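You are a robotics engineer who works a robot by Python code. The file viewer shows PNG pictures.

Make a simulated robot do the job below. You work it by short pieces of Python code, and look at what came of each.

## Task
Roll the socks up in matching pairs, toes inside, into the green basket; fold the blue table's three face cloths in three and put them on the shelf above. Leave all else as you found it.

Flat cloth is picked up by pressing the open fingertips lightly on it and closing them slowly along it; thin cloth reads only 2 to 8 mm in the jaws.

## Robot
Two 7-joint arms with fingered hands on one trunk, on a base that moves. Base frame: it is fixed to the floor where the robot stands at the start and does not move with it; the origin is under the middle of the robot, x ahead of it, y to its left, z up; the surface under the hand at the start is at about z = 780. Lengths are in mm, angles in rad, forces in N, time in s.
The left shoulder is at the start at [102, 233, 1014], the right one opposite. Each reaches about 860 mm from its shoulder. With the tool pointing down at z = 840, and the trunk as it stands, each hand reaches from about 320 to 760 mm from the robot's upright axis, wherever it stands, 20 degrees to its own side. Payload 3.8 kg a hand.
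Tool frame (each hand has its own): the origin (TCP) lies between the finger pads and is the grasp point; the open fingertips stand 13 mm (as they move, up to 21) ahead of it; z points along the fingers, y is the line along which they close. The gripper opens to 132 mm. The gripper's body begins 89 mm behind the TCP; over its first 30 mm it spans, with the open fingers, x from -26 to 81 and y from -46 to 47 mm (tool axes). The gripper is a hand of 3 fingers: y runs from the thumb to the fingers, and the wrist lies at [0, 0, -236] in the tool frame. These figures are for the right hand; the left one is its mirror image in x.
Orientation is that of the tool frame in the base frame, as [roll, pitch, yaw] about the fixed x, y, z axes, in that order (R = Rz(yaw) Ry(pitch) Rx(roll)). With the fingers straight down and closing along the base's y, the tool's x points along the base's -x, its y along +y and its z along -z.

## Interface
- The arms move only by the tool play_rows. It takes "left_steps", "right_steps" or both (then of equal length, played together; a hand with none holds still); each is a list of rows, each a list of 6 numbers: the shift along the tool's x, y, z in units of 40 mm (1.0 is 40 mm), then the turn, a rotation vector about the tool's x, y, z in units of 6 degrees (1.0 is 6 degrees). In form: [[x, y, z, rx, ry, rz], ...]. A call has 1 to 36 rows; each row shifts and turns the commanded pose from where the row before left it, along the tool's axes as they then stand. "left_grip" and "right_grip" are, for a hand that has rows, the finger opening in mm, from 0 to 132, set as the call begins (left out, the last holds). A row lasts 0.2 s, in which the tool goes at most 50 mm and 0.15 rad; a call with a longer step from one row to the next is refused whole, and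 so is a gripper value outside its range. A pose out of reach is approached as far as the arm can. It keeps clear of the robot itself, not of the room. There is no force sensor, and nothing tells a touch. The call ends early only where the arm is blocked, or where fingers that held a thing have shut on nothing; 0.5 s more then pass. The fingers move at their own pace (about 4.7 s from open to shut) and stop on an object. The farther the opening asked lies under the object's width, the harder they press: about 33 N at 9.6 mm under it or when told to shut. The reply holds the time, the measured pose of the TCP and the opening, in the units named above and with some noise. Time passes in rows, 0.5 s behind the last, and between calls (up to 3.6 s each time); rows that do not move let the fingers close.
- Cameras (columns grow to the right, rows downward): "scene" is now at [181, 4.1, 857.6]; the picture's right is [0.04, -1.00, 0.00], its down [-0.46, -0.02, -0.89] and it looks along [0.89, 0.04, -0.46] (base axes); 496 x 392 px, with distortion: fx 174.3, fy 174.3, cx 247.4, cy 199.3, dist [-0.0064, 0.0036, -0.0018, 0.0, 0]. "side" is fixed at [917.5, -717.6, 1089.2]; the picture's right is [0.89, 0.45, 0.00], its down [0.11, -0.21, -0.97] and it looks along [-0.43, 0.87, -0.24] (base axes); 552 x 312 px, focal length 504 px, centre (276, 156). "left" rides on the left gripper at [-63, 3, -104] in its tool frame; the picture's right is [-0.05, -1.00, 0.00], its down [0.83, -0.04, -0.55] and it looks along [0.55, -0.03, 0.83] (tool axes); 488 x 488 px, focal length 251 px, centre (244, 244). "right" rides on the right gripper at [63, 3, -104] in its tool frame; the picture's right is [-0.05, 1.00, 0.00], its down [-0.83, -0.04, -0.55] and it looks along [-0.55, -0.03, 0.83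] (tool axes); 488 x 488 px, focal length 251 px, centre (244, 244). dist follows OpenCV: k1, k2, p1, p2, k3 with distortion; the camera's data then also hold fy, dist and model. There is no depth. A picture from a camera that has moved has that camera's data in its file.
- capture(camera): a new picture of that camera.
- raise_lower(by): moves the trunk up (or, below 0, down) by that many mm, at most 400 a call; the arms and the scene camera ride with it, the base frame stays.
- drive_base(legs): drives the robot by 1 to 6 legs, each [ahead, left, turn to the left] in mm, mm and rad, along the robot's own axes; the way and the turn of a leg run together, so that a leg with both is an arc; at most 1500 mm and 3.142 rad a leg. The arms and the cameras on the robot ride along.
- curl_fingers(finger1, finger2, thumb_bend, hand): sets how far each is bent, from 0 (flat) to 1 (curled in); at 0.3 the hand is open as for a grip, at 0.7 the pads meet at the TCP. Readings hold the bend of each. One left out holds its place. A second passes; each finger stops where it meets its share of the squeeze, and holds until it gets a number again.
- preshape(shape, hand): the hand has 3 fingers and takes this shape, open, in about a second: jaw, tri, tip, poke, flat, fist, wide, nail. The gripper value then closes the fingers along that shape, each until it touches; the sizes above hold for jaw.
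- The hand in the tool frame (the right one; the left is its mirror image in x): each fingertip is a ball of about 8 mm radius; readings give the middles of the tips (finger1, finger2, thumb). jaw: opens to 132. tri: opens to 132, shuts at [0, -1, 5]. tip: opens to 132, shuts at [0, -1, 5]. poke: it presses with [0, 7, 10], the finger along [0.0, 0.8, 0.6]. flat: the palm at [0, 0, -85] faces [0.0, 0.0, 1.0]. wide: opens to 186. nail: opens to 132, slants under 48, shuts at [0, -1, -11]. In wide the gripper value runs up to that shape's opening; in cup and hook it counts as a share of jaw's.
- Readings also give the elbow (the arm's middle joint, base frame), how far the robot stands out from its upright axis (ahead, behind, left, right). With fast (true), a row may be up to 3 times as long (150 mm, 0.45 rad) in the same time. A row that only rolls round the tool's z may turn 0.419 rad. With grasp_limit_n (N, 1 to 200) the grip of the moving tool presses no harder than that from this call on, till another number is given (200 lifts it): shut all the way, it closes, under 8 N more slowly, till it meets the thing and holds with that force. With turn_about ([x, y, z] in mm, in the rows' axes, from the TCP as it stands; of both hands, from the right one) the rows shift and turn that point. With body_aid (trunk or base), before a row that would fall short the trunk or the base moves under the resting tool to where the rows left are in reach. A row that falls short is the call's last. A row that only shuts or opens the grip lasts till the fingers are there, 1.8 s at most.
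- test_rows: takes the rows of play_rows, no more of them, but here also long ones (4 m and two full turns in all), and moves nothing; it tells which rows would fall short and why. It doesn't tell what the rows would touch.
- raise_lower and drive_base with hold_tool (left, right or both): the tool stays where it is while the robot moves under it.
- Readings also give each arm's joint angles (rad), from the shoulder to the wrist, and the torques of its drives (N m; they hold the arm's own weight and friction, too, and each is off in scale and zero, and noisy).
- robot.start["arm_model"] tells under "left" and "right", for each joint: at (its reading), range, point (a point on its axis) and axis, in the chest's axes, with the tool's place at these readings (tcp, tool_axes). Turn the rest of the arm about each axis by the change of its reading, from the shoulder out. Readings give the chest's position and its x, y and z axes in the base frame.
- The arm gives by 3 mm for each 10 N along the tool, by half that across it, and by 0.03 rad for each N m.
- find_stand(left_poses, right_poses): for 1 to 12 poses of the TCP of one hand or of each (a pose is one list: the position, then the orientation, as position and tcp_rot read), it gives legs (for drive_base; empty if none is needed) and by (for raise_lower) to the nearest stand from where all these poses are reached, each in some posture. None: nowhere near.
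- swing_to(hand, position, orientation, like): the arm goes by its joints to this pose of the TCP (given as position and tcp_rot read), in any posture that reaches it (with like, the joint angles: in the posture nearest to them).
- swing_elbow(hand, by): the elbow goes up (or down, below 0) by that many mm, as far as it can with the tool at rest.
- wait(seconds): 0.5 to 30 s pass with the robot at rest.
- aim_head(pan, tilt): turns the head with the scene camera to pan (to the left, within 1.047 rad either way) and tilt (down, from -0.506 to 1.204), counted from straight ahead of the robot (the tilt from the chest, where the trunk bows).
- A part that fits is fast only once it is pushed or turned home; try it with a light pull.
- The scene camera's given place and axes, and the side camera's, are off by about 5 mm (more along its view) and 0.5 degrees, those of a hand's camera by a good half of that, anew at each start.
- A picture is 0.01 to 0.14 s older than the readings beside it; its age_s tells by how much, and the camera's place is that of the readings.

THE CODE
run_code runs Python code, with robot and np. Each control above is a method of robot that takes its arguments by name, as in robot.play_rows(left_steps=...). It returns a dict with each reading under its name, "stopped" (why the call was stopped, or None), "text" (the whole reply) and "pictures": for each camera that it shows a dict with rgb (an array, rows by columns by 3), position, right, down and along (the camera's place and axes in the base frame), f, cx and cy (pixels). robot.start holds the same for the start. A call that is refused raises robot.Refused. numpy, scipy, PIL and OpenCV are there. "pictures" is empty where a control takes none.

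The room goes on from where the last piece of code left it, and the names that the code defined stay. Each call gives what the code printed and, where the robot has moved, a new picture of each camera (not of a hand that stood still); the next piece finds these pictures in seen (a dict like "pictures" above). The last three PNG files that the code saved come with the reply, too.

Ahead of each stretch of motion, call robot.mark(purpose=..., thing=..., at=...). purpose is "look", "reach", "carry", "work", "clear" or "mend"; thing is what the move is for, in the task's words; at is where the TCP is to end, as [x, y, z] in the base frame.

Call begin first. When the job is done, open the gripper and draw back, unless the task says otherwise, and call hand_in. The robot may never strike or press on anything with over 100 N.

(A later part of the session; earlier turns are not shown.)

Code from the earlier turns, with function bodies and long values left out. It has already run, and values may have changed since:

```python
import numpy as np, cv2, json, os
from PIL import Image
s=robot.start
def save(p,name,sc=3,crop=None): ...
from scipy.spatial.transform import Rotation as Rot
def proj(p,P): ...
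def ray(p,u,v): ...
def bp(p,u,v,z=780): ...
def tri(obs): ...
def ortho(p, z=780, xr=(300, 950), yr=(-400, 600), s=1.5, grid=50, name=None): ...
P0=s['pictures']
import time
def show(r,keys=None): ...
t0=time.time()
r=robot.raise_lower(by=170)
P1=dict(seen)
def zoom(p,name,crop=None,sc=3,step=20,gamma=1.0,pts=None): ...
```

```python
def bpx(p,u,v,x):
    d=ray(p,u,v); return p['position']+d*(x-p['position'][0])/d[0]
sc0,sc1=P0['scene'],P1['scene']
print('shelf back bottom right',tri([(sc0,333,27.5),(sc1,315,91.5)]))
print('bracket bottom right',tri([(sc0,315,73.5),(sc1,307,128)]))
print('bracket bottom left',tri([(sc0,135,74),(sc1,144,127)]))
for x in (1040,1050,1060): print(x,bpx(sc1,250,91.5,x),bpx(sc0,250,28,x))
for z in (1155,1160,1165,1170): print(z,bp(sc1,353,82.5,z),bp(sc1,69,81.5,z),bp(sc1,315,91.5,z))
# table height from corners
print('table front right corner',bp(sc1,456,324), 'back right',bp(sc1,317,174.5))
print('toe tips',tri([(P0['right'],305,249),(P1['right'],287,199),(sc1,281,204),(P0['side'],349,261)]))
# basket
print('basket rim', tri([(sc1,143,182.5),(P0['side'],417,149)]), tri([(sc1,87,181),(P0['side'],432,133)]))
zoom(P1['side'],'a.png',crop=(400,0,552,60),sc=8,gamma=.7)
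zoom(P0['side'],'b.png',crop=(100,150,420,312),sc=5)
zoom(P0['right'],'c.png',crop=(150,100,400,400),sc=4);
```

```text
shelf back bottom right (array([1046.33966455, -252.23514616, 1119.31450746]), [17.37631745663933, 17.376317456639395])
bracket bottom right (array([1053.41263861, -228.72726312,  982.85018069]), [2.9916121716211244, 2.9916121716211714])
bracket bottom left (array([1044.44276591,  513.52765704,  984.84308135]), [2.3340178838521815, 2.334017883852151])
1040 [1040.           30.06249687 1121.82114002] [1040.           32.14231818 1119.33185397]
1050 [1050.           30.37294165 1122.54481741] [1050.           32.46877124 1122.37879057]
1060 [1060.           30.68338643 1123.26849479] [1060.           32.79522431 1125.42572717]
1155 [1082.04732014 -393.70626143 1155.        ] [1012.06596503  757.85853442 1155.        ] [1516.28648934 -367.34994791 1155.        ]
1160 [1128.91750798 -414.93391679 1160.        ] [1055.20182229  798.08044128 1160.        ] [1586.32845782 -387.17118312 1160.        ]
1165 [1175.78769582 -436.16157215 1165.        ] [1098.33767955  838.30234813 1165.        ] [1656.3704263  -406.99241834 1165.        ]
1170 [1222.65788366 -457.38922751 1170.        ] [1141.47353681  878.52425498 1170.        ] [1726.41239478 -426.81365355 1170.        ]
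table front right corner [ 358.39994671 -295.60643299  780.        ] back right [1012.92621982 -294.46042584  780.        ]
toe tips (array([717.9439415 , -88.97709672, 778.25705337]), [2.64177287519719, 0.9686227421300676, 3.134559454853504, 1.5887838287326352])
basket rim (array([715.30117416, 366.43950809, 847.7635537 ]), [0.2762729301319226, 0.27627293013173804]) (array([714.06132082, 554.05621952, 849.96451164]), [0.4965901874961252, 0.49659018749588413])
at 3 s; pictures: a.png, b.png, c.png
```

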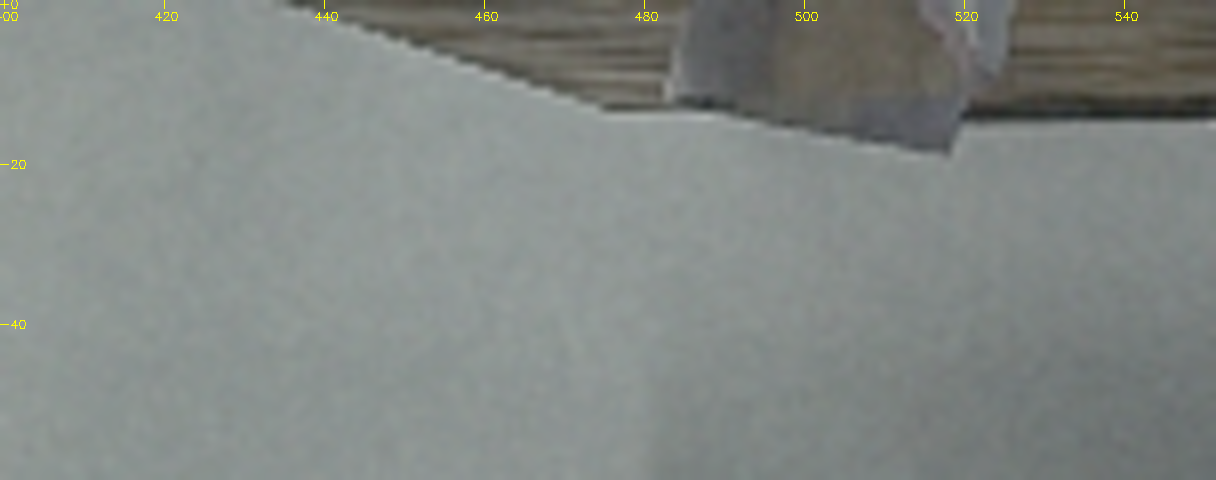

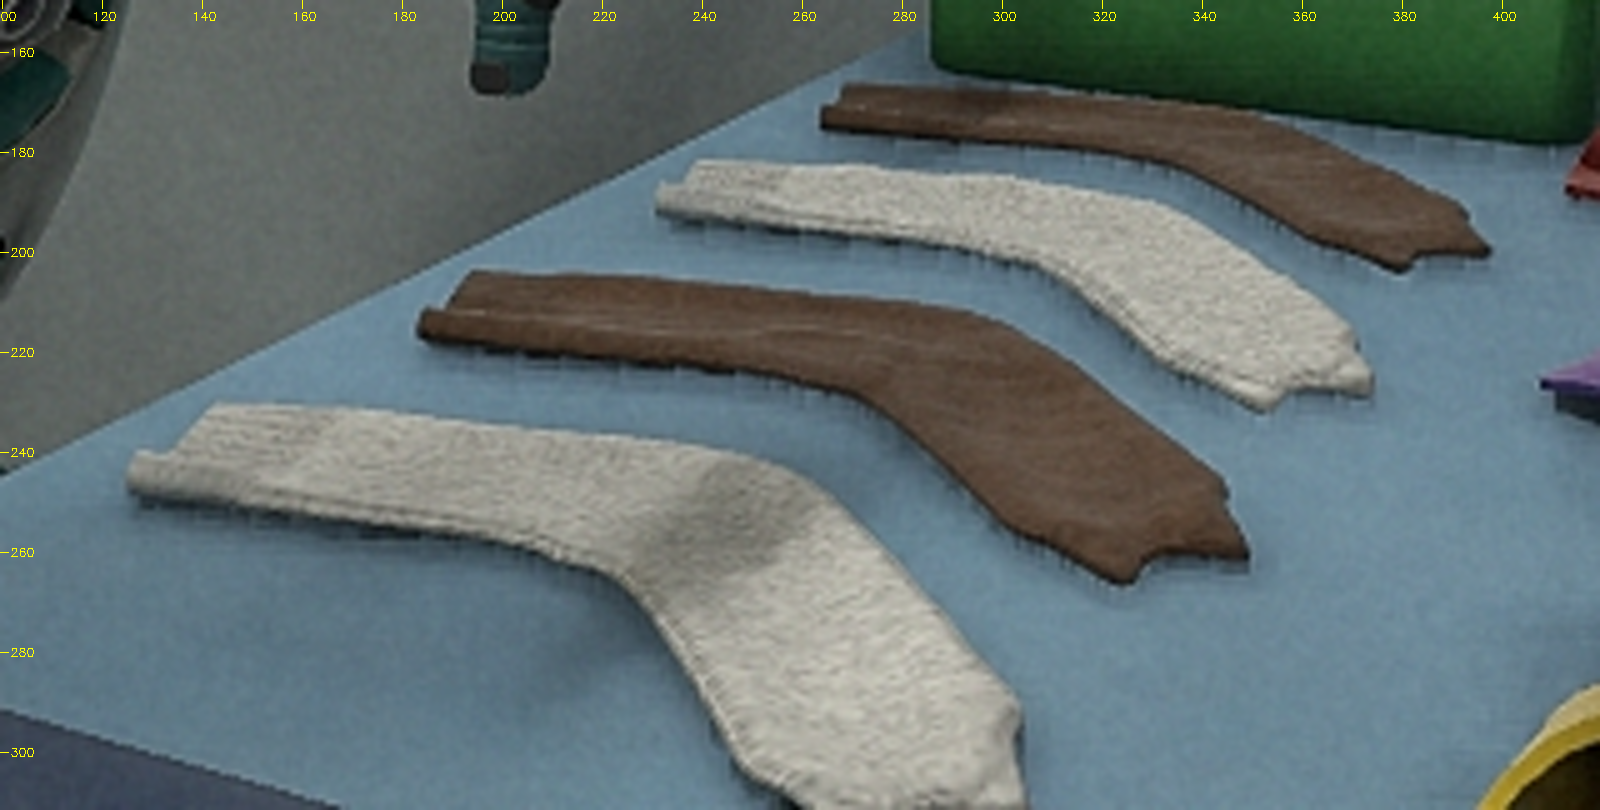

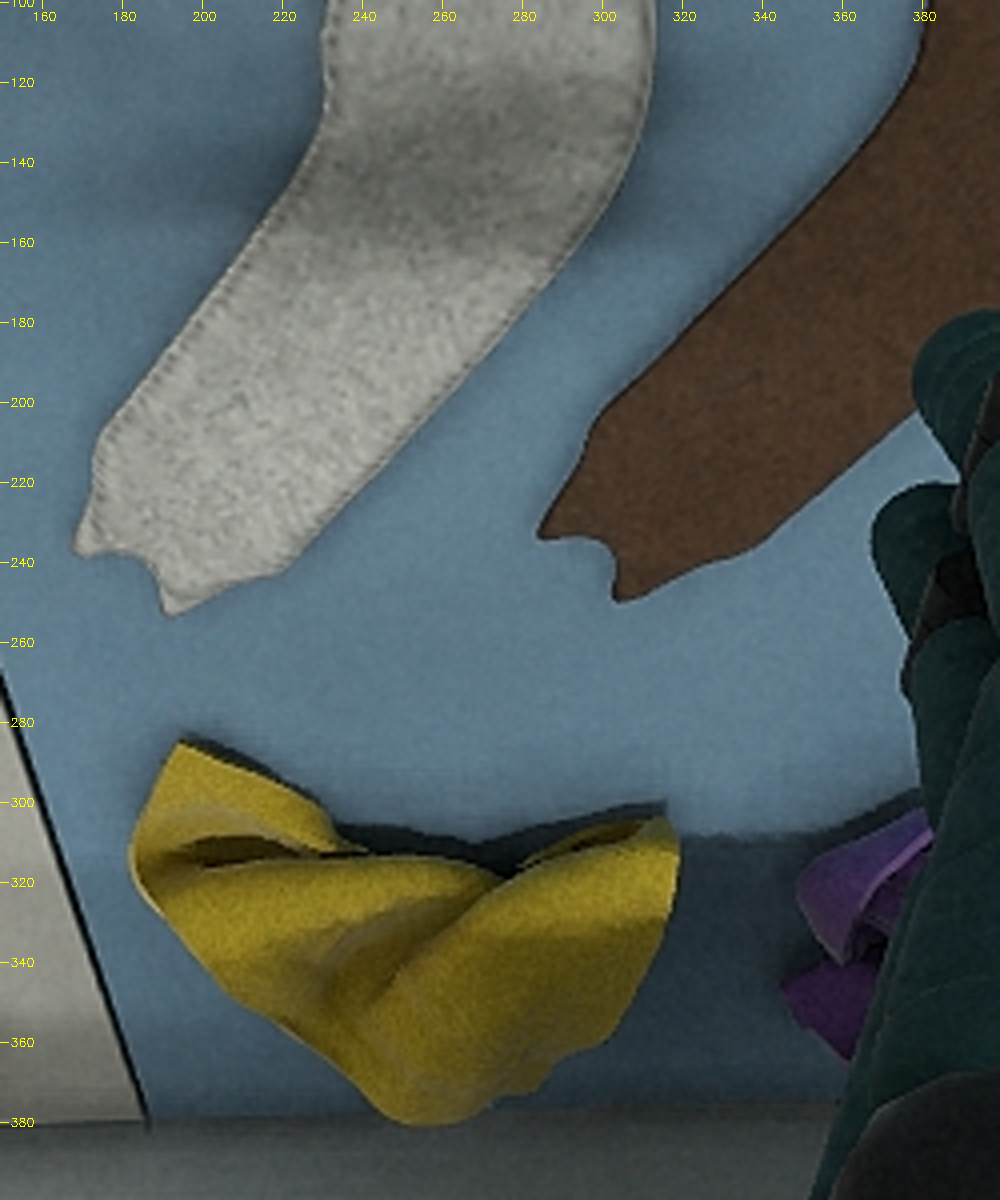

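```python
from scipy.optimize import least_squares
from scipy.spatial.transform import Slerp
np.set_printoptions(precision=2,suppress=True,linewidth=160)
AM=robot.start['arm_model']
def rv(v): return Rot.from_rotvec(v).as_matrix()
def unit(v): v=np.asarray(v,float); return v/np.linalg.norm(v)
def fk_chest(h,q):
    m=AM[h];R=np.eye(3);t=np.zeros(3);pts=[];axs=[]
    for i in range(7):
        a=unit(m['axis'][i]);p=np.array(m['point'][i])
        pts.append(R@p+t);axs.append(R@a)
        Ri=rv(a*(q[i]-m['at'][i])); ti=p-Ri@p
        t=R@ti+t;R=R@Ri
    return R@np.array(m['tcp'])+t, R@np.array(m['tool_axes']).T, np.array(pts),np.array(axs)
def chest_of(r): return np.array(r['chest position']),np.array(r['chest axes']).T
def chest_at(bx,by,hd,up):
    f=up/170.; pitch=np.radians(32.26+(8.95-32.26)*f); c=np.array([55.6+(-9.3-55.6)*f,0,1005.8+172.6*f])
    Rz=rv([0,0,hd]); return Rz@c+[bx,by,0],Rz@rv([0,pitch,0])
def fk(h,q,ch):
    p,R,pts,ax=fk_chest(h,q);return ch[1]@p+ch[0],ch[1]@R,pts@ch[1].T+ch[0],ax@ch[1].T
def pose(r,h): return np.array(r[h+'_position']),Rot.from_euler('xyz',r[h+'_tcp_rot']).as_matrix()
for h in('left','right'):
    p,R,pts,ax=fk(h,r[h+'_joint angles'],chest_of(r));print(h,p,pose(r,h)[0],Rot.from_matrix(R.T@pose(r,h)[1]).magnitude(),pts[[1,3,5]])
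def ik(h,p,R,ch,q0,iters=80):
    q=np.array(q0,float);rg=np.array(AM[h]['range']);mid=rg.mean(1);half=(rg[:,1]-rg[:,0])/2
    for it in range(iters):
        pp,RR,pts,ax=fk(h,q,ch)
        e=np.r_[(p-pp)/300,Rot.from_matrix(R@RR.T).as_rotvec()]
        J=np.r_[np.cross(ax,pp-pts).T/300,ax.T]
        Ji=J.T@np.linalg.inv(J@J.T+1e-3*np.eye(6))
        u=(q-mid)/half; g=-0.15*u**7 if it<iters-15 else 0*u
        dq=Ji@e+(np.eye(7)-Ji@J)@g
        n=np.abs(dq).max()
        if n>.3:dq*=.3/n
        q=np.clip(q+dq,rg[:,0]+.02,rg[:,1]-.02)
    pp,RR,pts,ax=fk(h,q,ch)
    return q,np.linalg.norm(p-pp),Rot.from_matrix(R@RR.T).magnitude(),pts
def Rt(yaw,tilt=0,lean=0):
    """yaw (deg): heading of tool y (thumb->fingers). tilt>0: wrist leans towards tool +y. lean>0: wrist leans towards tool +x"""
    a=np.radians(yaw);y=np.array([np.cos(a),np.sin(a),0]);z=np.array([0,0,-1.]);x=np.cross(y,z)
    R=np.c_[x,y,z]
    return R@rv([np.radians(tilt),0,0])@rv([0,-np.radians(lean),0])
print(Rt(90),-Rt(90,30)[:,2],-Rt(90,0,30)[:,2])
Q={h:np.array(r[h+'_joint angles']) for h in('left','right')}
ch=chest_at(0,0,0,60)
for h,y in(('left',150),('right',-150)):
    for yaw in range(0,360,45):
        best=None
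        for q7 in(-2,0,2):
            q0=Q[h].copy();q0[6]=q7
            o=ik(h,np.array([550,y,795.]),Rt(yaw),ch,q0)
            if best is None or o[1]+300*o[2]<best[1]+300*best[2]-1:best=o
        print(h,yaw,best[0],round(best[1],1),round(best[2],2))
def bpy(p,u,v,y):
    d=ray(p,u,v); return p['position']+d*(y-p['position'][1])/d[1]
for uv in[(118,40),(118,90),(112,130),(100,165),(75,185),(85,215),(108,240),(100,5)]: print(uv,bpy(P1['side'],*uv,0))
for uv in[(128,110),(120,160),(100,205),(85,228),(105,250)]: print(uv,bpy(P0['side'],*uv,0))
zoom(P1['side'],'a.png',sc=3,gamma=.7);
```

```text
left [ 477.19  273.12 1092.65] [ 477.4  273.1 1092.6] 0.002303335696569438 [[  32.74  236.82 1191.37]
 [ 262.66  459.   1242.09]
 [ 479.88  272.6  1328.93]]
right [ 585.03 -168.96 1116.99] [ 585.  -168.9 1117.1] 0.0018670313617846596 [[  32.55 -234.84 1198.29]
 [ 331.53 -315.12 1292.89]
 [ 586.71 -171.4  1353.28]]
[[-1.  0.  0.]
 [ 0.  1.  0.]
 [ 0.  0. -1.]] [0.   0.5  0.87] [-0.5   0.    0.87]
left 0 [ 1.84  0.97 -1.42  1.57 -1.53  1.4  -2.14] 0.0 0.0
left 45 [ 1.84  0.97 -1.43  1.57 -1.53  1.4  -1.35] 0.0 0.0
left 90 [ 1.84  0.97 -1.42  1.57 -1.53  1.4  -0.57] 0.0 0.0
left 135 [ 1.84  0.97 -1.42  1.57 -1.53  1.4   0.22] 0.0 0.0
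left 180 [ 1.84  0.97 -1.42  1.57 -1.53  1.4   1.  ] 0.0 0.0
left 225 [ 1.84  0.97 -1.42  1.57 -1.53  1.4   1.79] 0.0 0.0
left 270 [ 1.83  0.97 -1.41  1.57 -1.54  1.41  2.58] 0.0 0.0
left 315 [ 1.84  0.97 -1.42  1.57 -1.53  1.4  -2.92] 0.0 0.0
right 0 [ 1.89  0.97 -1.5   1.57 -1.49  1.35 -2.14] 0.0 0.0
right 45 [ 1.85  0.97 -1.45  1.57 -1.52  1.39 -2.92] 0.0 0.0
right 90 [ 1.97  0.97 -1.62  1.57 -1.43  1.28  2.56] 0.0 0.0
right 135 [ 1.92  0.97 -1.54  1.57 -1.47  1.33  1.78] 0.0 0.0
right 180 [ 1.93  0.97 -1.57  1.57 -1.46  1.32  1.  ] 0.0 0.0
right 225 [ 1.92  0.97 -1.55  1.57 -1.47  1.33  0.21] 0.0 0.0
right 270 [ 1.91  0.97 -1.53  1.57 -1.47  1.33 -0.57] 0.0 0.0
right 315 [ 1.9   0.97 -1.52  1.57 -1.48  1.34 -1.36] 0.0 0.0
(118, 40) [ 234.57    0.   1078.55]
(118, 90) [225.62   0.   986.72]
(112, 130) [202.6   0.  908.2]
(100, 165) [162.94   0.   833.38]
(75, 185) [ 86.4    0.   781.03]
(85, 215) [107.46   0.   717.79]
(108, 240) [167.55   0.   672.64]
(100, 5) [ 197.04    0.   1141.  ]
(128, 110) [246.9    0.   950.19]
(120, 160) [217.44   0.   849.85]
(100, 205) [153.39   0.   747.18]
(85, 228) [103.8    0.   687.87]
(105, 250) [156.55   0.   648.  ]
at 3 s; pictures: a.png
```

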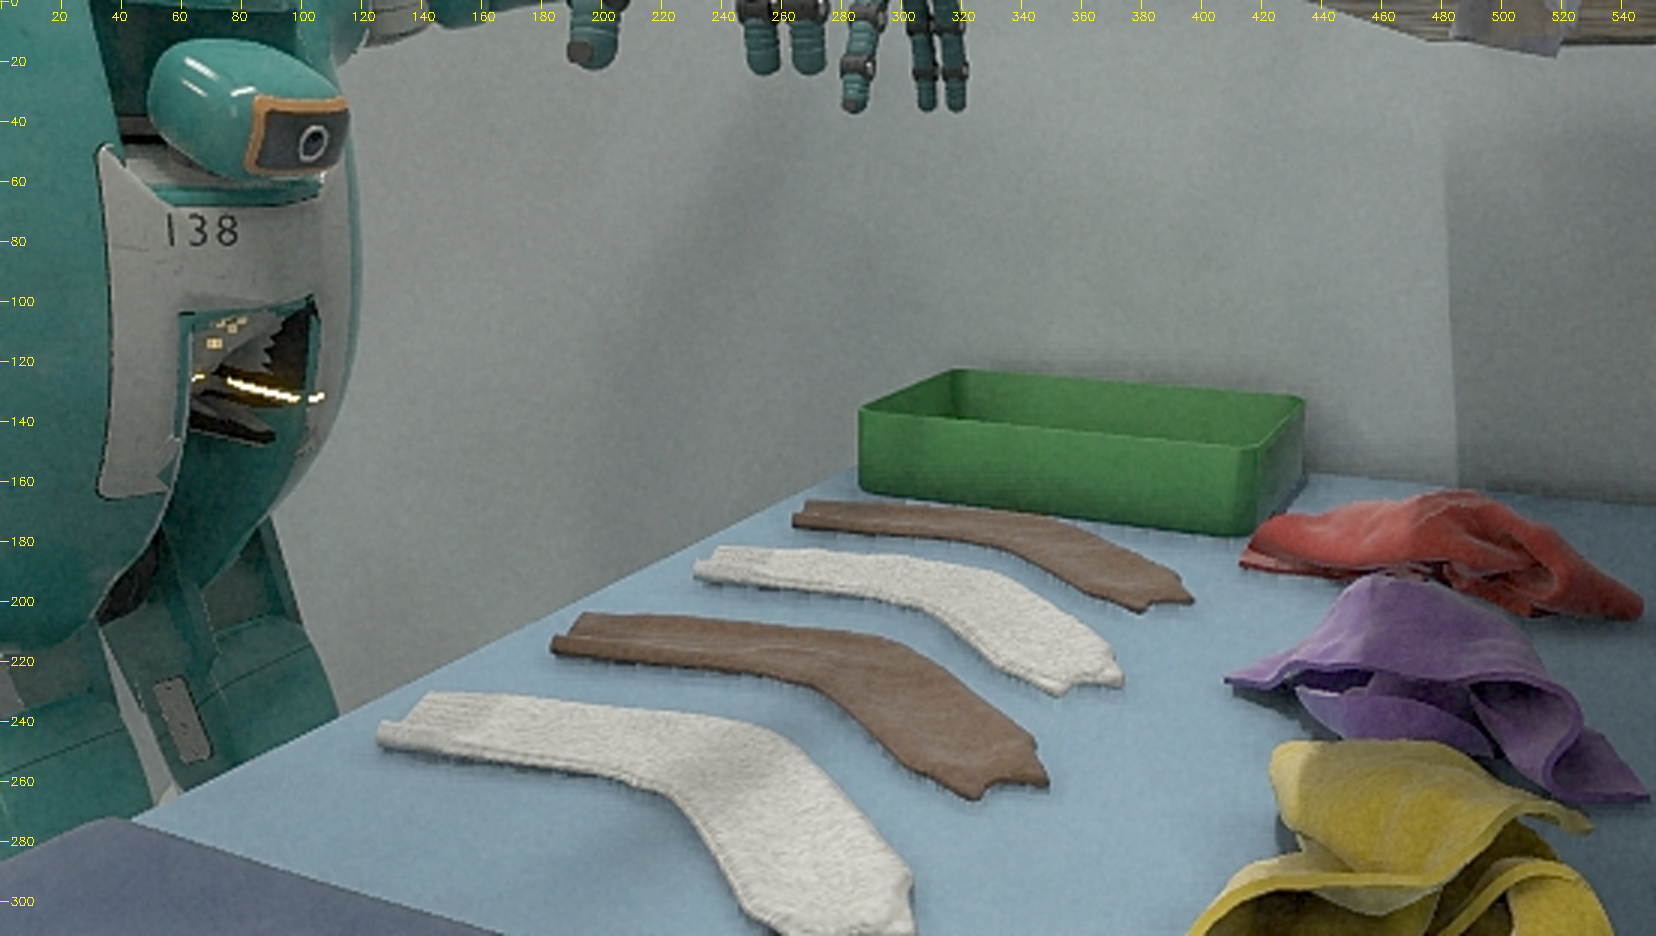

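```python
ortho(P0['right'],z=786,xr=(440,760),yr=(-300,100),s=3,grid=20,name='a.png')
ortho(P0['left'],z=786,xr=(340,620),yr=(-40,380),s=3,grid=20,name='b.png')
ortho(P1['scene'],z=786,xr=(340,760),yr=(-300,380),s=2,grid=20,name='c.png')
def clearance(pts,p,R,ch):
    c=ch[0]+ch[1]@np.array([30,0,-130.])
    S=[(pts[3]+(pts[5]-pts[3])*t,50) for t in np.linspace(0,1,6)]+[(pts[5]+(p-pts[5])*t,55) for t in np.linspace(0,.6,4)]
    return min(np.linalg.norm(a-c)-205-rr for a,rr in S)
def trypose(h,p,R,ch,q0=None):
    best=None
    for q7 in ((-2,0,2) if q0 is None else (None,)):
        qq=(Q[h] if q0 is None else q0).copy()
        if q7 is not None: qq[6]=q7
        o=ik(h,np.array(p,float),R,ch,qq,60)
        if best is None or o[1]+300*o[2]<best[1]+300*best[2]-1:best=o
        if o[1]<.5:break
    return best[0],best[1]+300*best[2],clearance(best[3],np.array(p,float),R,ch)
# rolling in place, sock C, right hand
path=[((690,-92),139),((630,-40),139),((560,8),165),((490,2),190),((440,-10),190)]
for up in (60,150):
  for bx,by,hd in((80,150,0),(80,280,0),(120,280,0),(100,-150,.6),(100,-300,.6)):
    ch=chest_at(bx,by,hd,up);out=[]
    for (x,y),d in path:
        for tl in(50,-55):
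            q,e,c=trypose('right',(x,y,805),Rt(d+180,tl),ch);out.append('%3.0f/%4.0f'%(e,c))
    print(up,bx,by,hd,' | '.join(out))
```

```text
60 80 150 0  86/ 252 |   0/ 211 |  14/ 228 |   0/ 142 |   0/ 250 |   0/  40 |   0/ 238 | 136/  36 |   0/ 194 | 223/  -0
60 80 280 0 135/ 277 |   0/ 258 |  49/ 274 |   0/ 181 |   0/ 276 |  55/ 104 |   0/ 288 | 303/ 163 |   0/ 252 | 484/ 197
60 120 280 0  96/ 281 |   0/ 223 |   0/ 280 |   0/ 146 |   0/ 296 | 103/  98 |   0/ 254 | 494/ 196 |   0/ 219 | 475/ 181
60 100 -150 0.6   0/ 312 |   0/ 214 |   0/ 311 |   0/ 184 |   0/ 286 |   0/  76 |   0/ 228 |   0/ -35 |   0/ 177 |   0/ -84
60 100 -300 0.6   0/ 272 |   0/ 201 |   0/ 268 |   0/ 158 |   0/ 213 |   0/ 146 |   0/ 171 |   0/  68 |   0/ 207 |   0/  30
150 80 150 0 137/ 218 |   0/ 206 |  66/ 179 |   0/ 155 |  36/ 170 |   0/  57 |   0/ 183 |  74/   4 |   0/ 218 |  69/ -65
150 80 280 0 180/ 245 |   0/ 253 | 100/ 211 |   0/ 194 |  43/ 205 |  68/ 114 |   0/ 230 |   0/  17 |   0/ 259 |   0/  21
150 120 280 0 140/ 223 |   0/ 234 |  57/ 214 |   0/ 159 |   0/ 215 |  47/  78 |   0/ 252 |   0/  13 |   0/ 244 |   0/  22
150 100 -150 0.6   0/ 256 |   0/ 202 |   0/ 264 |   0/ 168 |   0/ 229 |   0/  92 |   0/ 213 |   0/ -15 |   0/ 205 |   0/ -59
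150 100 -300 0.6  31/ 183 |   0/  90 |   3/ 171 |  20/  36 |  52/ 130 |   0/  85 |  61/ 101 |   0/  69 |  20/  97 |   0/  37
at 3 s; pictures: a.png, b.png, c.png
```

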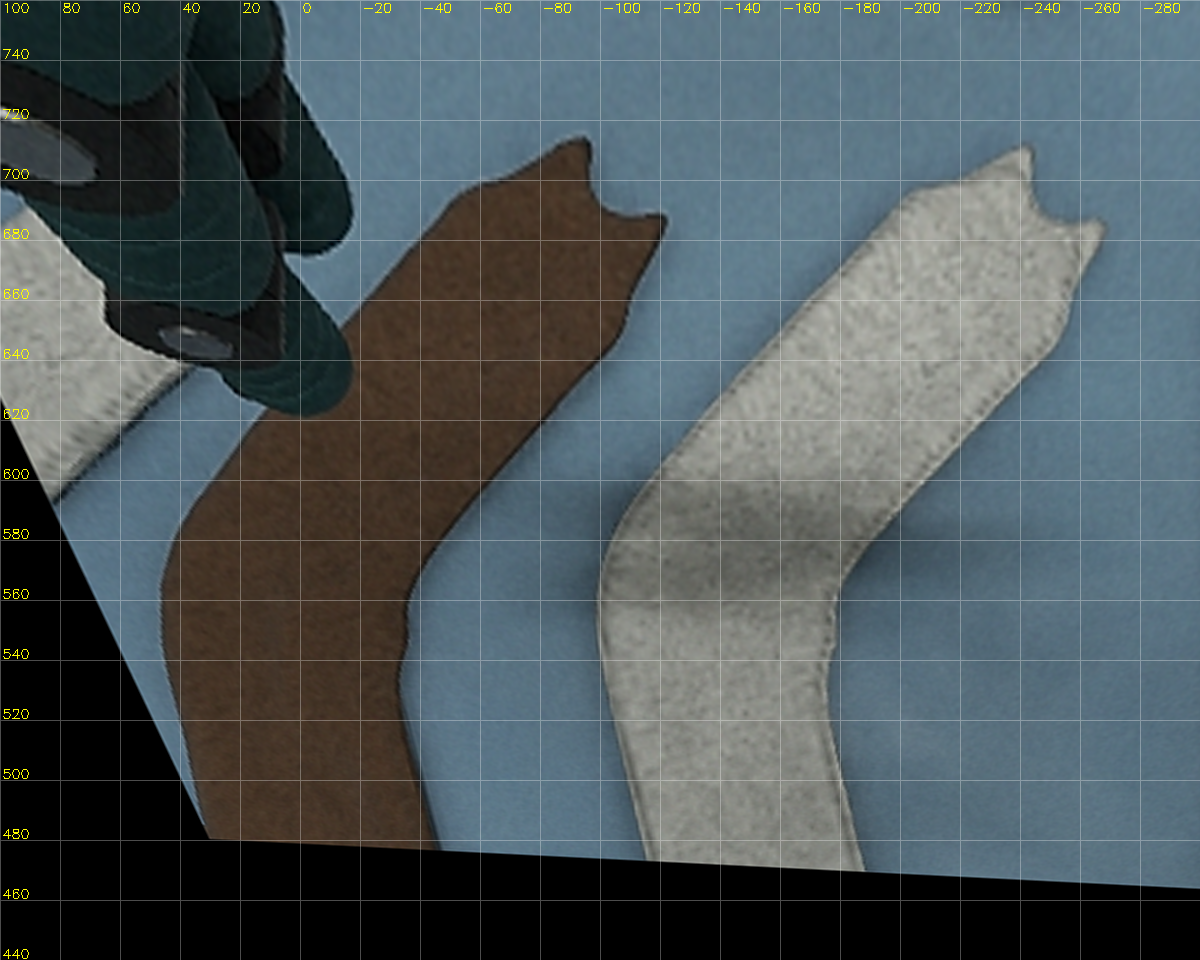

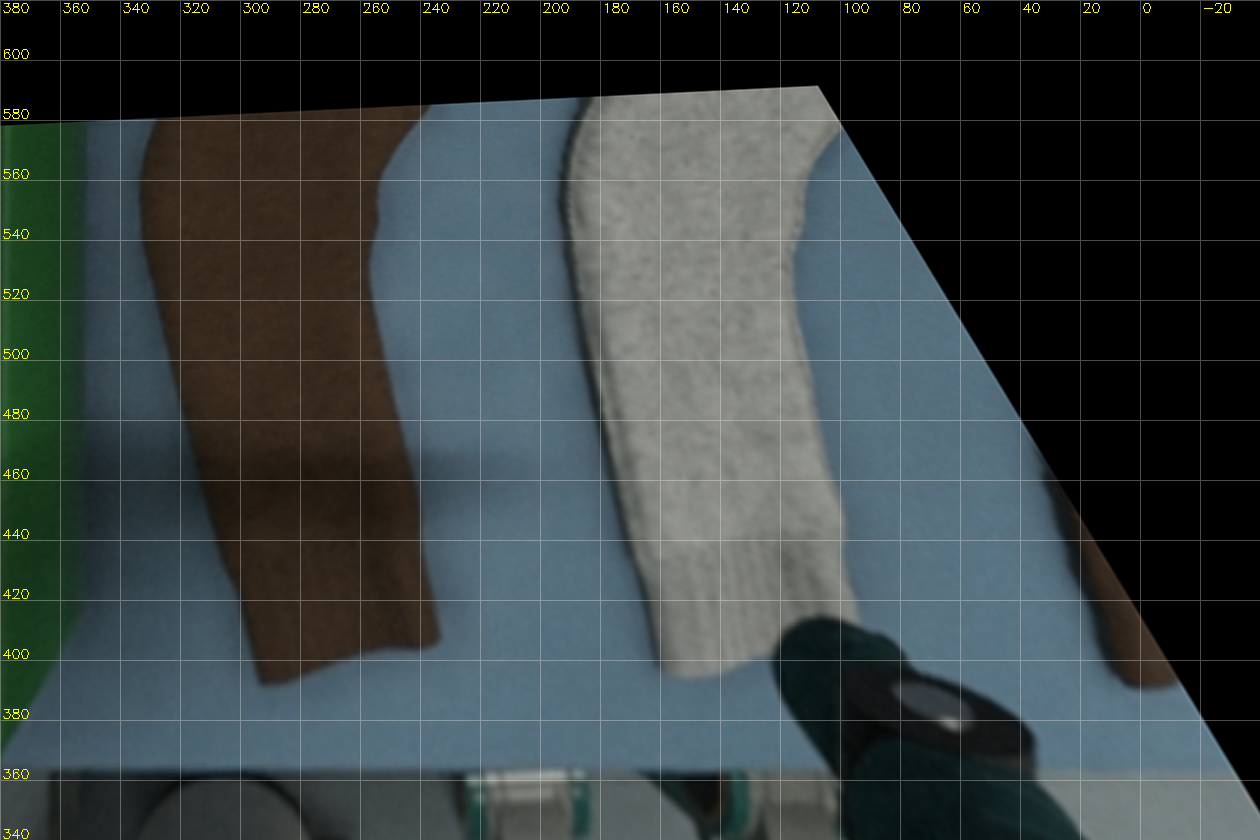

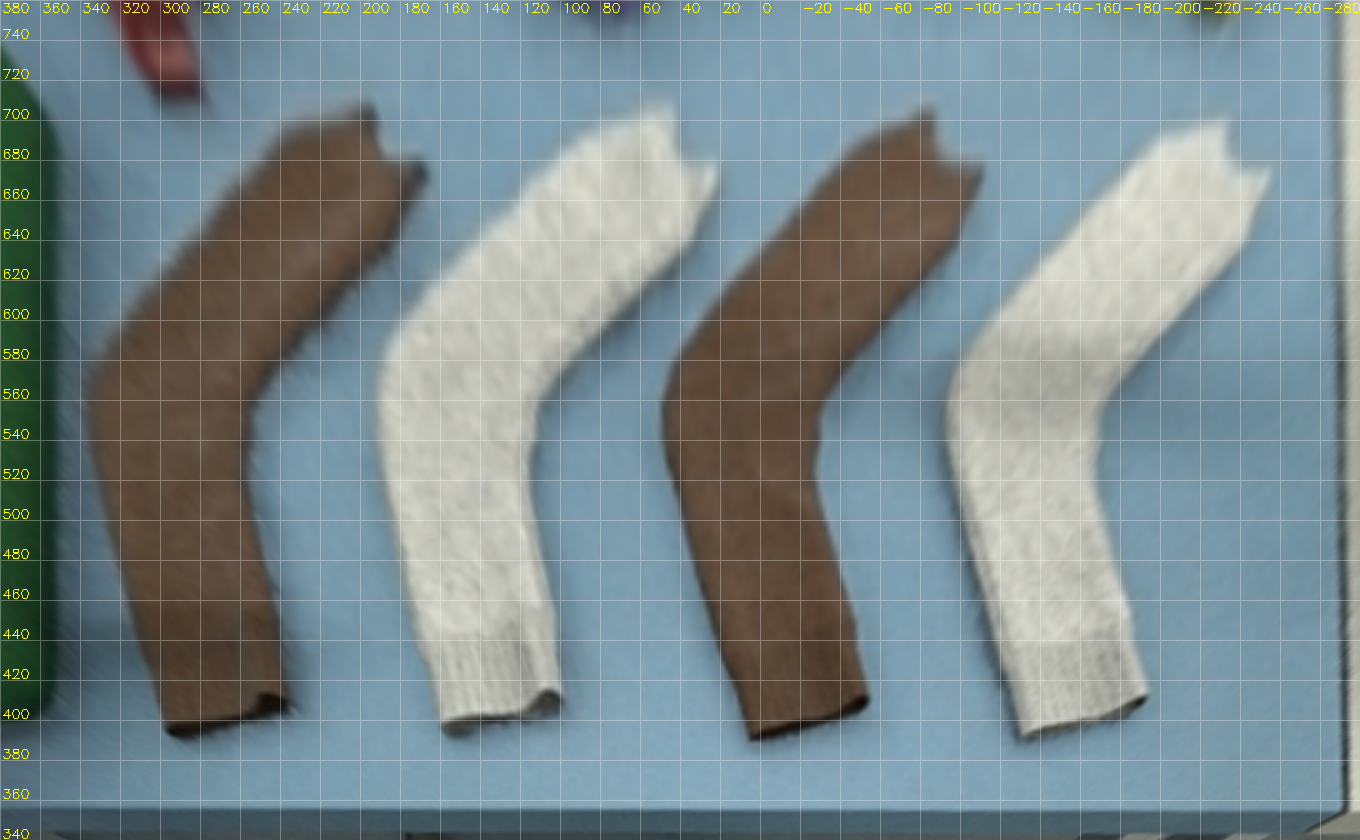

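```python
zoom(P1['left'],'a.png',crop=(140,170,440,450),sc=4,gamma=.6)
zoom(P0['left'],'b.png',crop=(140,220,440,450),sc=4,gamma=.6)
ortho(P1['left'],z=0,xr=(-700,400),yr=(-400,900),s=.9,grid=100,name='c.png')
print(bp(P0['scene'],88,385,0),bp(P0['scene'],166,257,0),bp(P0['scene'],297,263,0))
for uv in[(350,392),(395,331),(365,331),(410,333),(432,333)]: print(uv,bpx(P1['scene'],*uv,385))
print(bp(P1['scene'],118,183,780),bp(P1['scene'],138,171,780))
```

```text
[394.68 570.62   0.  ] [988.21 570.72   0.  ] [ 975.91 -272.24    0.  ]
(350, 392) [ 385.   -258.59  398.44]
(395, 331) [ 385.   -258.46  699.92]
(365, 331) [ 385.   -206.47  695.11]
(410, 333) [ 385.   -286.56  695.75]
(432, 333) [ 385.   -323.14  699.55]
[866.04 583.61 780.  ] [1025.83  594.52  780.  ]
at 3 s; pictures: a.png, b.png, c.png
```

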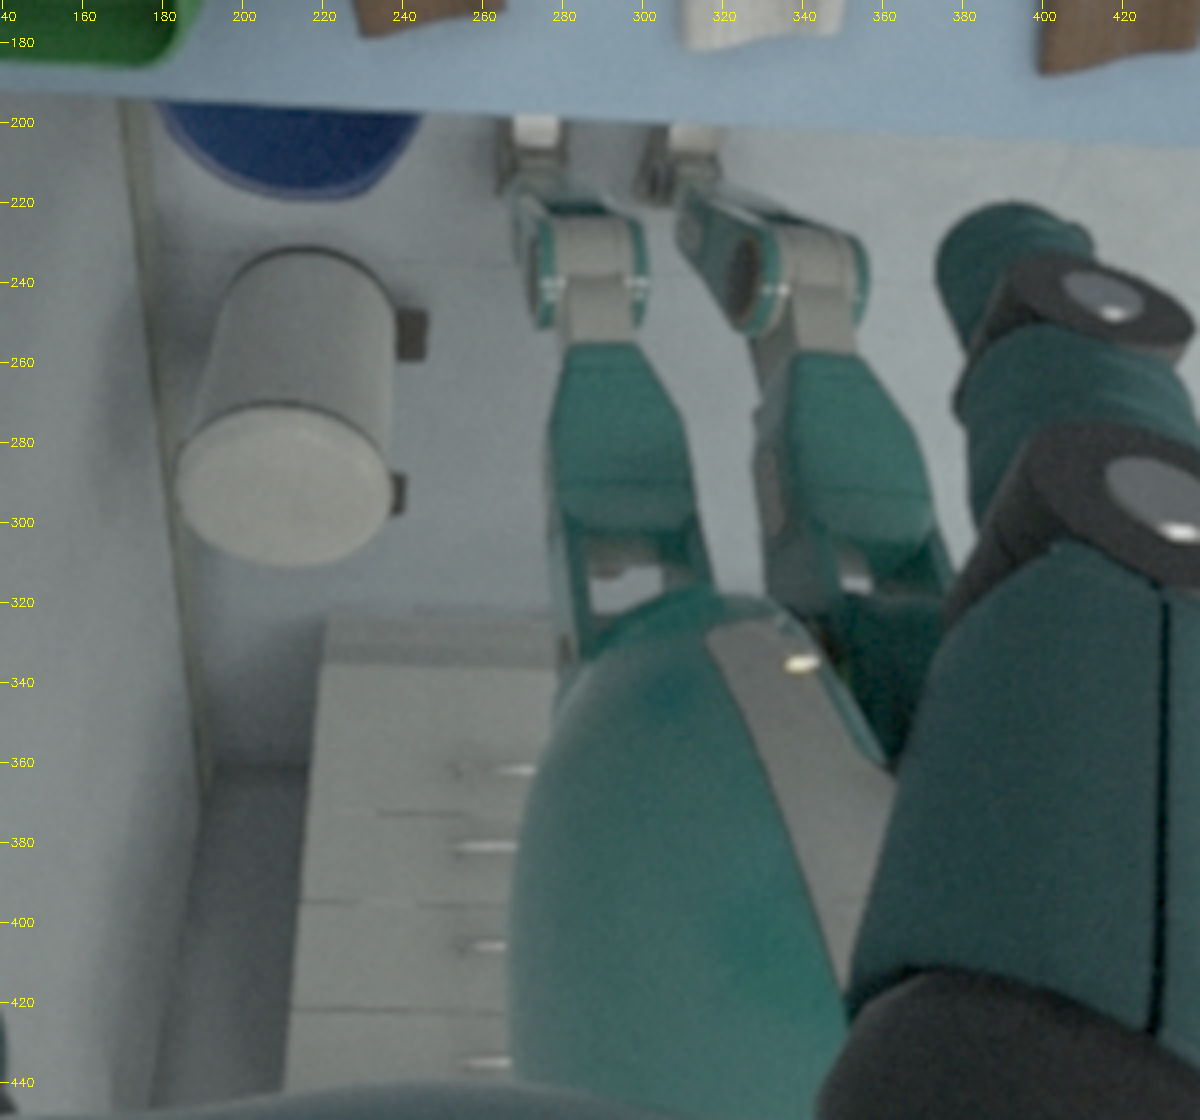

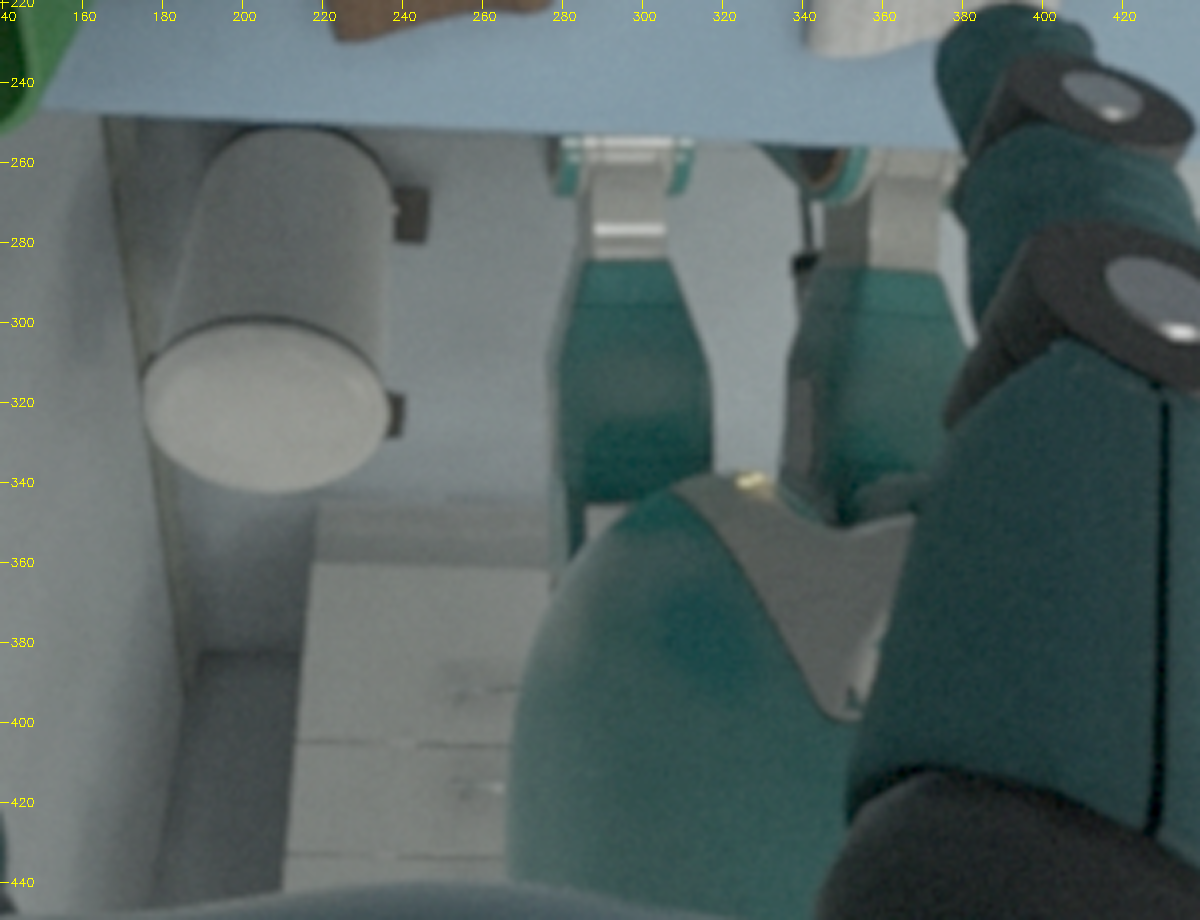

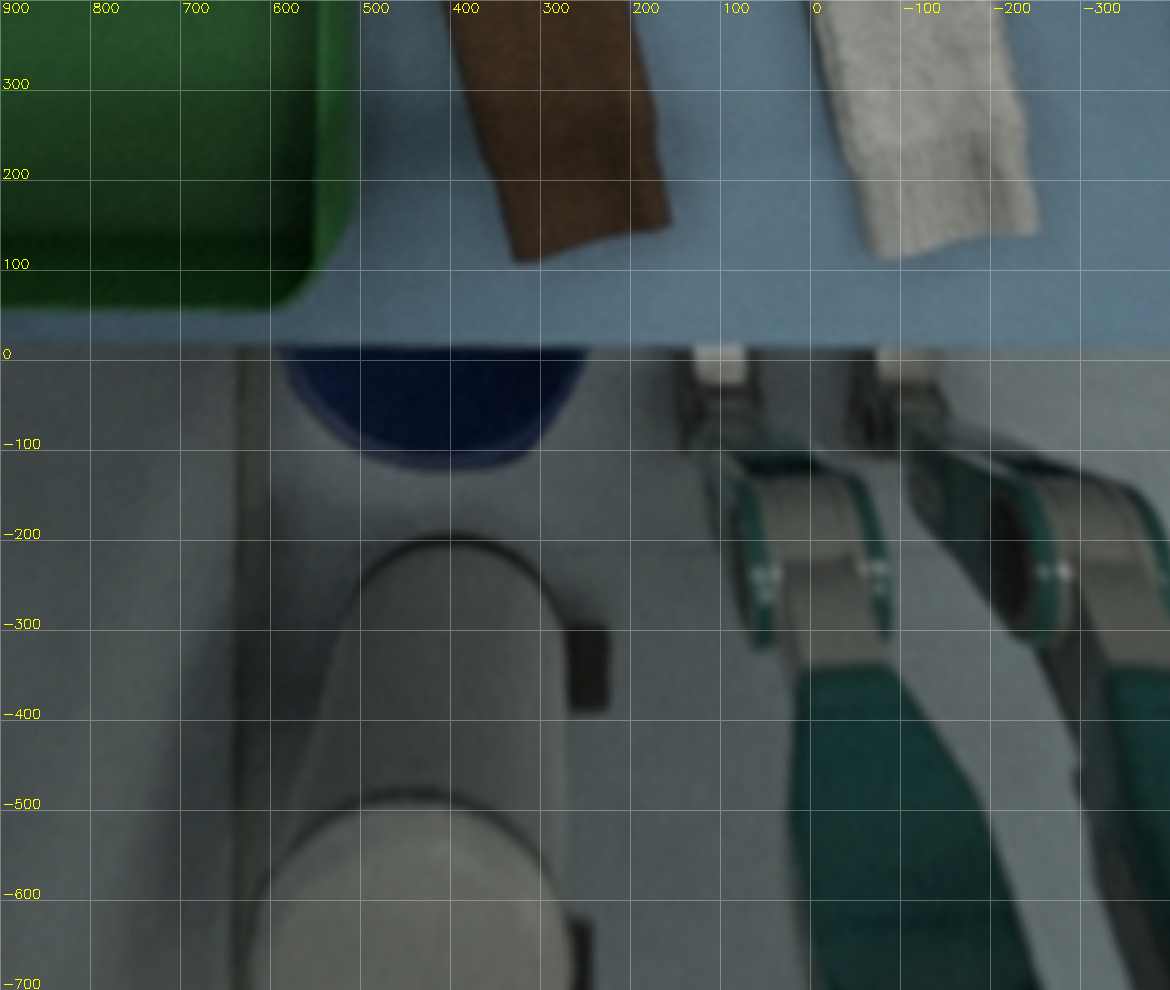

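```python
dy={'A':288,'B':145,'C':0,'D':-145}
toe=np.array([690,-98.]);cuff=np.array([405,-23.])
for up in (60,110,160):
  for bx,by,hd in((60,-50,.5),(60,-120,.5),(100,-120,.6),(100,-200,.6),(130,-200,.7),(130,-150,.8)):
    ch=chest_at(bx,by,hd,up);out=[]
    for k in 'ABCD':
        q,e,c=trypose('right',(toe[0],toe[1]+dy[k],792),Rt(317),ch);out.append('%3.0f'%e)
    out.append('cuffs')
    for k in 'ABCD':
        q,e,c=trypose('left',(cuff[0],cuff[1]+dy[k],792),Rt(190),ch);out.append('%3.0f/%3.0f'%(e,c))
    out.append('roll')
    for (x,y),d in path:
        for tl in(50,-55):
            q,e,c=trypose('right',(x,y,805),Rt(d+180,tl),ch);out.append('%2.0f/%3.0f'%(e,c))
    print(up,bx,by,hd,' '.join(out))
```

```text
60 60 -50 0.5   0   0   0   0 cuffs   0/200   0/118   0/ 79   0/ 69 roll  0/303  0/225  0/311  0/178  0/296  0/ 64  0/244 31/-18  0/193 65/-67
60 60 -120 0.5  36   0   0   0 cuffs   0/250   0/154   0/ 91   0/ 83 roll  0/289  0/235  0/296  0/200  0/273  0/ 93  0/257  0/-12  0/206  0/-63
60 100 -120 0.6   0   0   0   0 cuffs   0/224   0/122   0/ 53   0/ 44 roll  0/317  0/203  0/317  0/169  0/279  0/ 59  0/219  0/-49  0/168  0/-99
60 100 -200 0.6  48   0   0   0 cuffs   0/285   0/176   0/ 85   0/ 40 roll  0/302  0/224  0/299  0/196  0/271  0/109  0/247  0/ -6  0/197  0/-51
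60 130 -200 0.7   4   0   0   0 cuffs   0/272   0/156   0/ 60   0/ 11 roll  0/320  0/209  0/304  0/187  0/272  0/ 87  0/220  0/-28  0/170  0/-70
60 130 -150 0.8   0   0   0   0 cuffs   0/231   0/120   0/ 36   0/ 11 roll  0/336  0/187  0/297  0/159  0/258  0/ 53  0/200  0/-60  0/150  0/-107
110 60 -50 0.5  13   0   0   0 cuffs   0/203   0/122   0/ 82   0/ 46 roll  3/251  0/227  0/286  0/184  0/267  0/ 70  0/256  0/-19  0/206  0/-69
110 60 -120 0.5  62   0   0   0 cuffs   0/248   0/158   0/ 95   0/ 66 roll 11/228  0/223  0/267  0/190  0/235  0/ 99  0/226  0/ -5  0/219  0/-55
110 100 -120 0.6  10   0   0   0 cuffs   0/227   0/125   0/ 56   0/ 36 roll  0/294  0/208  0/296  0/173  0/271  0/ 65  0/231  0/-41  0/182  0/-90
110 100 -200 0.6  74   0   0   0 cuffs   0/271   0/180   0/ 89   0/ 43 roll  0/273  0/210  0/274  0/178  0/237  0/112  0/218  0/  1  0/210  0/-43
110 130 -200 0.7  32   0   0   0 cuffs   0/260   0/160   0/ 63   0/ 14 roll  0/299  0/206  0/296  0/178  0/266  0/ 93  0/232  0/-21  0/184  0/-62
110 130 -150 0.8   0   0   0   0 cuffs   0/225   0/123   0/ 39   0/  9 roll  0/321  0/192  0/308  0/164  0/269  0/ 59  0/213  0/-53  0/164  0/-98
160 60 -50 0.5  46   0   0   0 cuffs   0/201   0/125   0/ 71   0/ 15 roll 41/242  0/219  0/246  0/181  0/220  0/ 84  0/221  0/ -3  0/224  0/-49
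160 60 -120 0.5  94   0   0   0 cuffs   0/236   0/160   0/ 95   0/ 47 roll 47/207  0/201  0/210  0/169 13/159  0/109  0/163  0/ 11  0/203  0/-36
160 100 -120 0.6  43   0   0   0 cuffs   0/219   0/129   0/ 59   0/ 20 roll  0/256  0/202  0/267  0/167  0/236  0/ 79  0/222  0/-23  0/201  0/-68
160 100 -200 0.6 105   0   0   0 cuffs   0/254   0/182   0/ 92   0/ 41 roll  3/209  0/184  0/238  0/148  0/177  0/107  0/157  0/ 17  0/190  0/-25
160 130 -200 0.7  63   0   0   0 cuffs   0/244   0/163   0/ 66   0/ 13 roll  0/270  0/193  0/269  0/162  0/231  0/ 99  0/208  0/ -4  0/203  0/-42
160 130 -150 0.8   0   0   0   0 cuffs   0/210   0/126   0/ 42   0/ -7 roll  0/300  0/201  0/299  0/171  0/273  0/ 73  0/231  0/-33  0/184  0/-75
at 3 s; pictures: none, as the robot has not moved
```

```python
from scipy.interpolate import PchipInterpolator, CubicSpline
CMD={};LAST={'r':r};FT={'left':[],'right':[]}
def sync(r,hands=('left','right')):
    for h in hands: CMD[h]=pose(r,h)
def after(r,quiet=False):
    LAST['r']=r
    for h in('left','right'):
        Q[h]=np.array(r[h+'_joint angles'])
    if r['stopped']: print('STOPPED',r['stopped'])
    return r
def rep(r,hands=('left','right')):
    for h in hands:
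        p,R=pose(r,h);pc,Rc=CMD[h]
        print(h,'t',r['t'],'pos',p,'err',p-pc,'rot',np.degrees(Rot.from_matrix(Rc.T@R).as_rotvec()),'w',r[h+'_gripper_width'],'tips',r[h+'_fingertips'],'\n    q',r[h+'_joint angles'],'tq',r[h+'_joint torques'],'elb',r[h+'_elbow'])
def rows_from(p,R,poses):
    rows=[]
    for p2,R2 in poses:
        rows.append([float(v) for v in np.r_[R.T@(np.asarray(p2)-p)/40,np.degrees(Rot.from_matrix(R.T@R2).as_rotvec())/6]])
        p,R=np.asarray(p2,float),R2
    return rows
def play(paths,grips=None,test=False,**kw):
    n=max(len(v) for v in paths.values());args={}
    for h,v in paths.items():
        v=list(v) or [CMD[h]]
        v=v+[v[-1]]*(n-len(v));paths[h]=v
        args[h+'_steps']=rows_from(*CMD[h],v)
        if grips and grips.get(h) is not None: args[h+'_grip']=float(grips[h])
    if test:
        t=robot.test_rows(**{k:v for k,v in args.items() if 'steps' in k});print(t['text']);return t
    assert n<=36,n
    r=robot.play_rows(**args,**kw)
    for h,v in paths.items(): CMD[h]=(np.array(v[-1][0],float),v[-1][1])
    if r['stopped']: sync(r,list(paths))
    return after(r)
def curves(ways,v=36,w=.125,n=None,ease=True):
    """ways: hand -> equal-length lists of waypoints (p,R) from the commanded pose; returns rows of poses on smooth, synchronised curves"""
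    W={h:[CMD[h]]+[(np.array(p,float),R) for p,R in ws] for h,ws in ways.items()}
    m=len(next(iter(W.values())))
    seg=np.array([max(max(np.linalg.norm(x[i+1][0]-x[i][0])/v,Rot.from_matrix(x[i][1].T@x[i+1][1]).magnitude()/w,1e-3) for x in W.values()) for i in range(m-1)])
    T=np.r_[0,np.cumsum(seg)];u=np.linspace(0,T[-1],600);D={}
    for h,x in W.items():
        P=PchipInterpolator(T,np.array([a[0] for a in x]))
        qs=Rot.from_matrix(np.array([a[1] for a in x])).as_quat()
        for i in range(1,m):
            if qs[i]@qs[i-1]<0: qs[i]*=-1
        D[h]=(P,PchipInterpolator(T,qs))
    cost=np.zeros(len(u)-1)
    for h,(P,Qq) in D.items():
        rr=Rot.from_quat(Qq(u))
        cost=np.maximum(cost,np.maximum(np.linalg.norm(np.diff(P(u),axis=0),axis=1)/v,(rr[:-1].inv()*rr[1:]).magnitude()/w))
    C=np.r_[0,np.cumsum(cost+1e-9)]
    if n is None: n=max(2,int(np.ceil(C[-1]+(1.5 if ease else 0))))
    k=np.arange(n)+.5
    sp=np.minimum(1,np.minimum((k+.3)/1.8,(n-k+.3)/2.2)) if ease else np.ones(n)
    ss=np.cumsum(sp)/sp.sum()*C[-1];uu=np.interp(ss,C,u)
    return {h:[(P(t),Rot.from_quat(Qq(t)).as_matrix()) for t in uu] for h,(P,Qq) in D.items()}
def go(ways,grips=None,test=False,v=36,w=.125,n=None,ease=True,**kw):
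    return play(curves(ways,v,w,n,ease),grips,test,**kw)
def drive_to(x,y,hd,**kw):
    bx,by,bh=LAST['r']['robot x, y, heading'];dh=hd-bh
    d=rv([0,0,-bh])[:2,:2]@np.array([x-bx,y-by])
    if abs(dh)>1e-3:
        M=np.array([[np.sin(dh),-(1-np.cos(dh))],[1-np.cos(dh),np.sin(dh)]])/dh;d=np.linalg.solve(M,d)
    r=after(robot.drive_base(legs=[[float(d[0]),float(d[1]),float(dh)]],**kw));sync(r)
    print('base',r['robot x, y, heading']);return r
robot.mark(purpose="reach",thing="the brown sock",at=[680,200,795])
r=drive_to(95,-120,.6)
r=after(robot.raise_lower(by=-70));sync(r)
r=after(robot.aim_head(pan=-.35,tilt=.62));sync(r)
show(r)
```

```text
base [95.9, -120.6, 0.608]
stopped : None
t : 7.6
left_position : [332.0, 373.7, 1025.2]
left_tcp_rot : [-3.14, -0.005, -2.537]
left_gripper_width : 131.9
left_shape : jaw
left_bend : [0.3, 0.3, 0.3]
left_fingertips : [[-12.1, 73.8, 4.6], [12.3, 73.3, 5.0], [-0.3, -74.9, 4.2]]
left_joint angles : [1.623, 1.285, -0.66, 1.808, -1.414, 2.007, -0.63]
left_joint torques : [11.67, 5.38, 6.55, -0.42, -0.11, -0.08, 0.0]
left_elbow : [70.0, 435.2, 1133.1]
right_position : [673.1, 72.2, 1050.8]
right_tcp_rot : [3.133, -0.002, -2.532]
right_gripper_width : 131.9
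right_shape : jaw
right_bend : [0.3, 0.3, 0.3]
right_fingertips : [[12.2, 74.4, 4.9], [-11.2, 74.2, 4.5], [-0.2, -74.0, 3.9]]
right_joint angles : [2.087, 0.949, -1.185, 1.251, -1.396, 1.845, 2.379]
right_joint torques : [16.14, 3.4, 6.14, 0.01, -0.06, 0.06, -0.03]
right_elbow : [602.1, -205.9, 1200.0]
trunk travel left (down, up) : [-405.0, 77.0]
robot x, y, heading : [96.2, -120.8, 0.608]
stands out : [640.0, 280.0, 550.0, 430.0]
chest position : [124.0, -104.5, 1105.9]
chest axes : [[0.754, 0.5255, -0.394], [-0.5718, 0.8204, 0.0], [0.3232, 0.2253, 0.9191]]
head pan, tilt : [-0.349, 0.62]
at 8 s; pictures: scene, right, left, side
```

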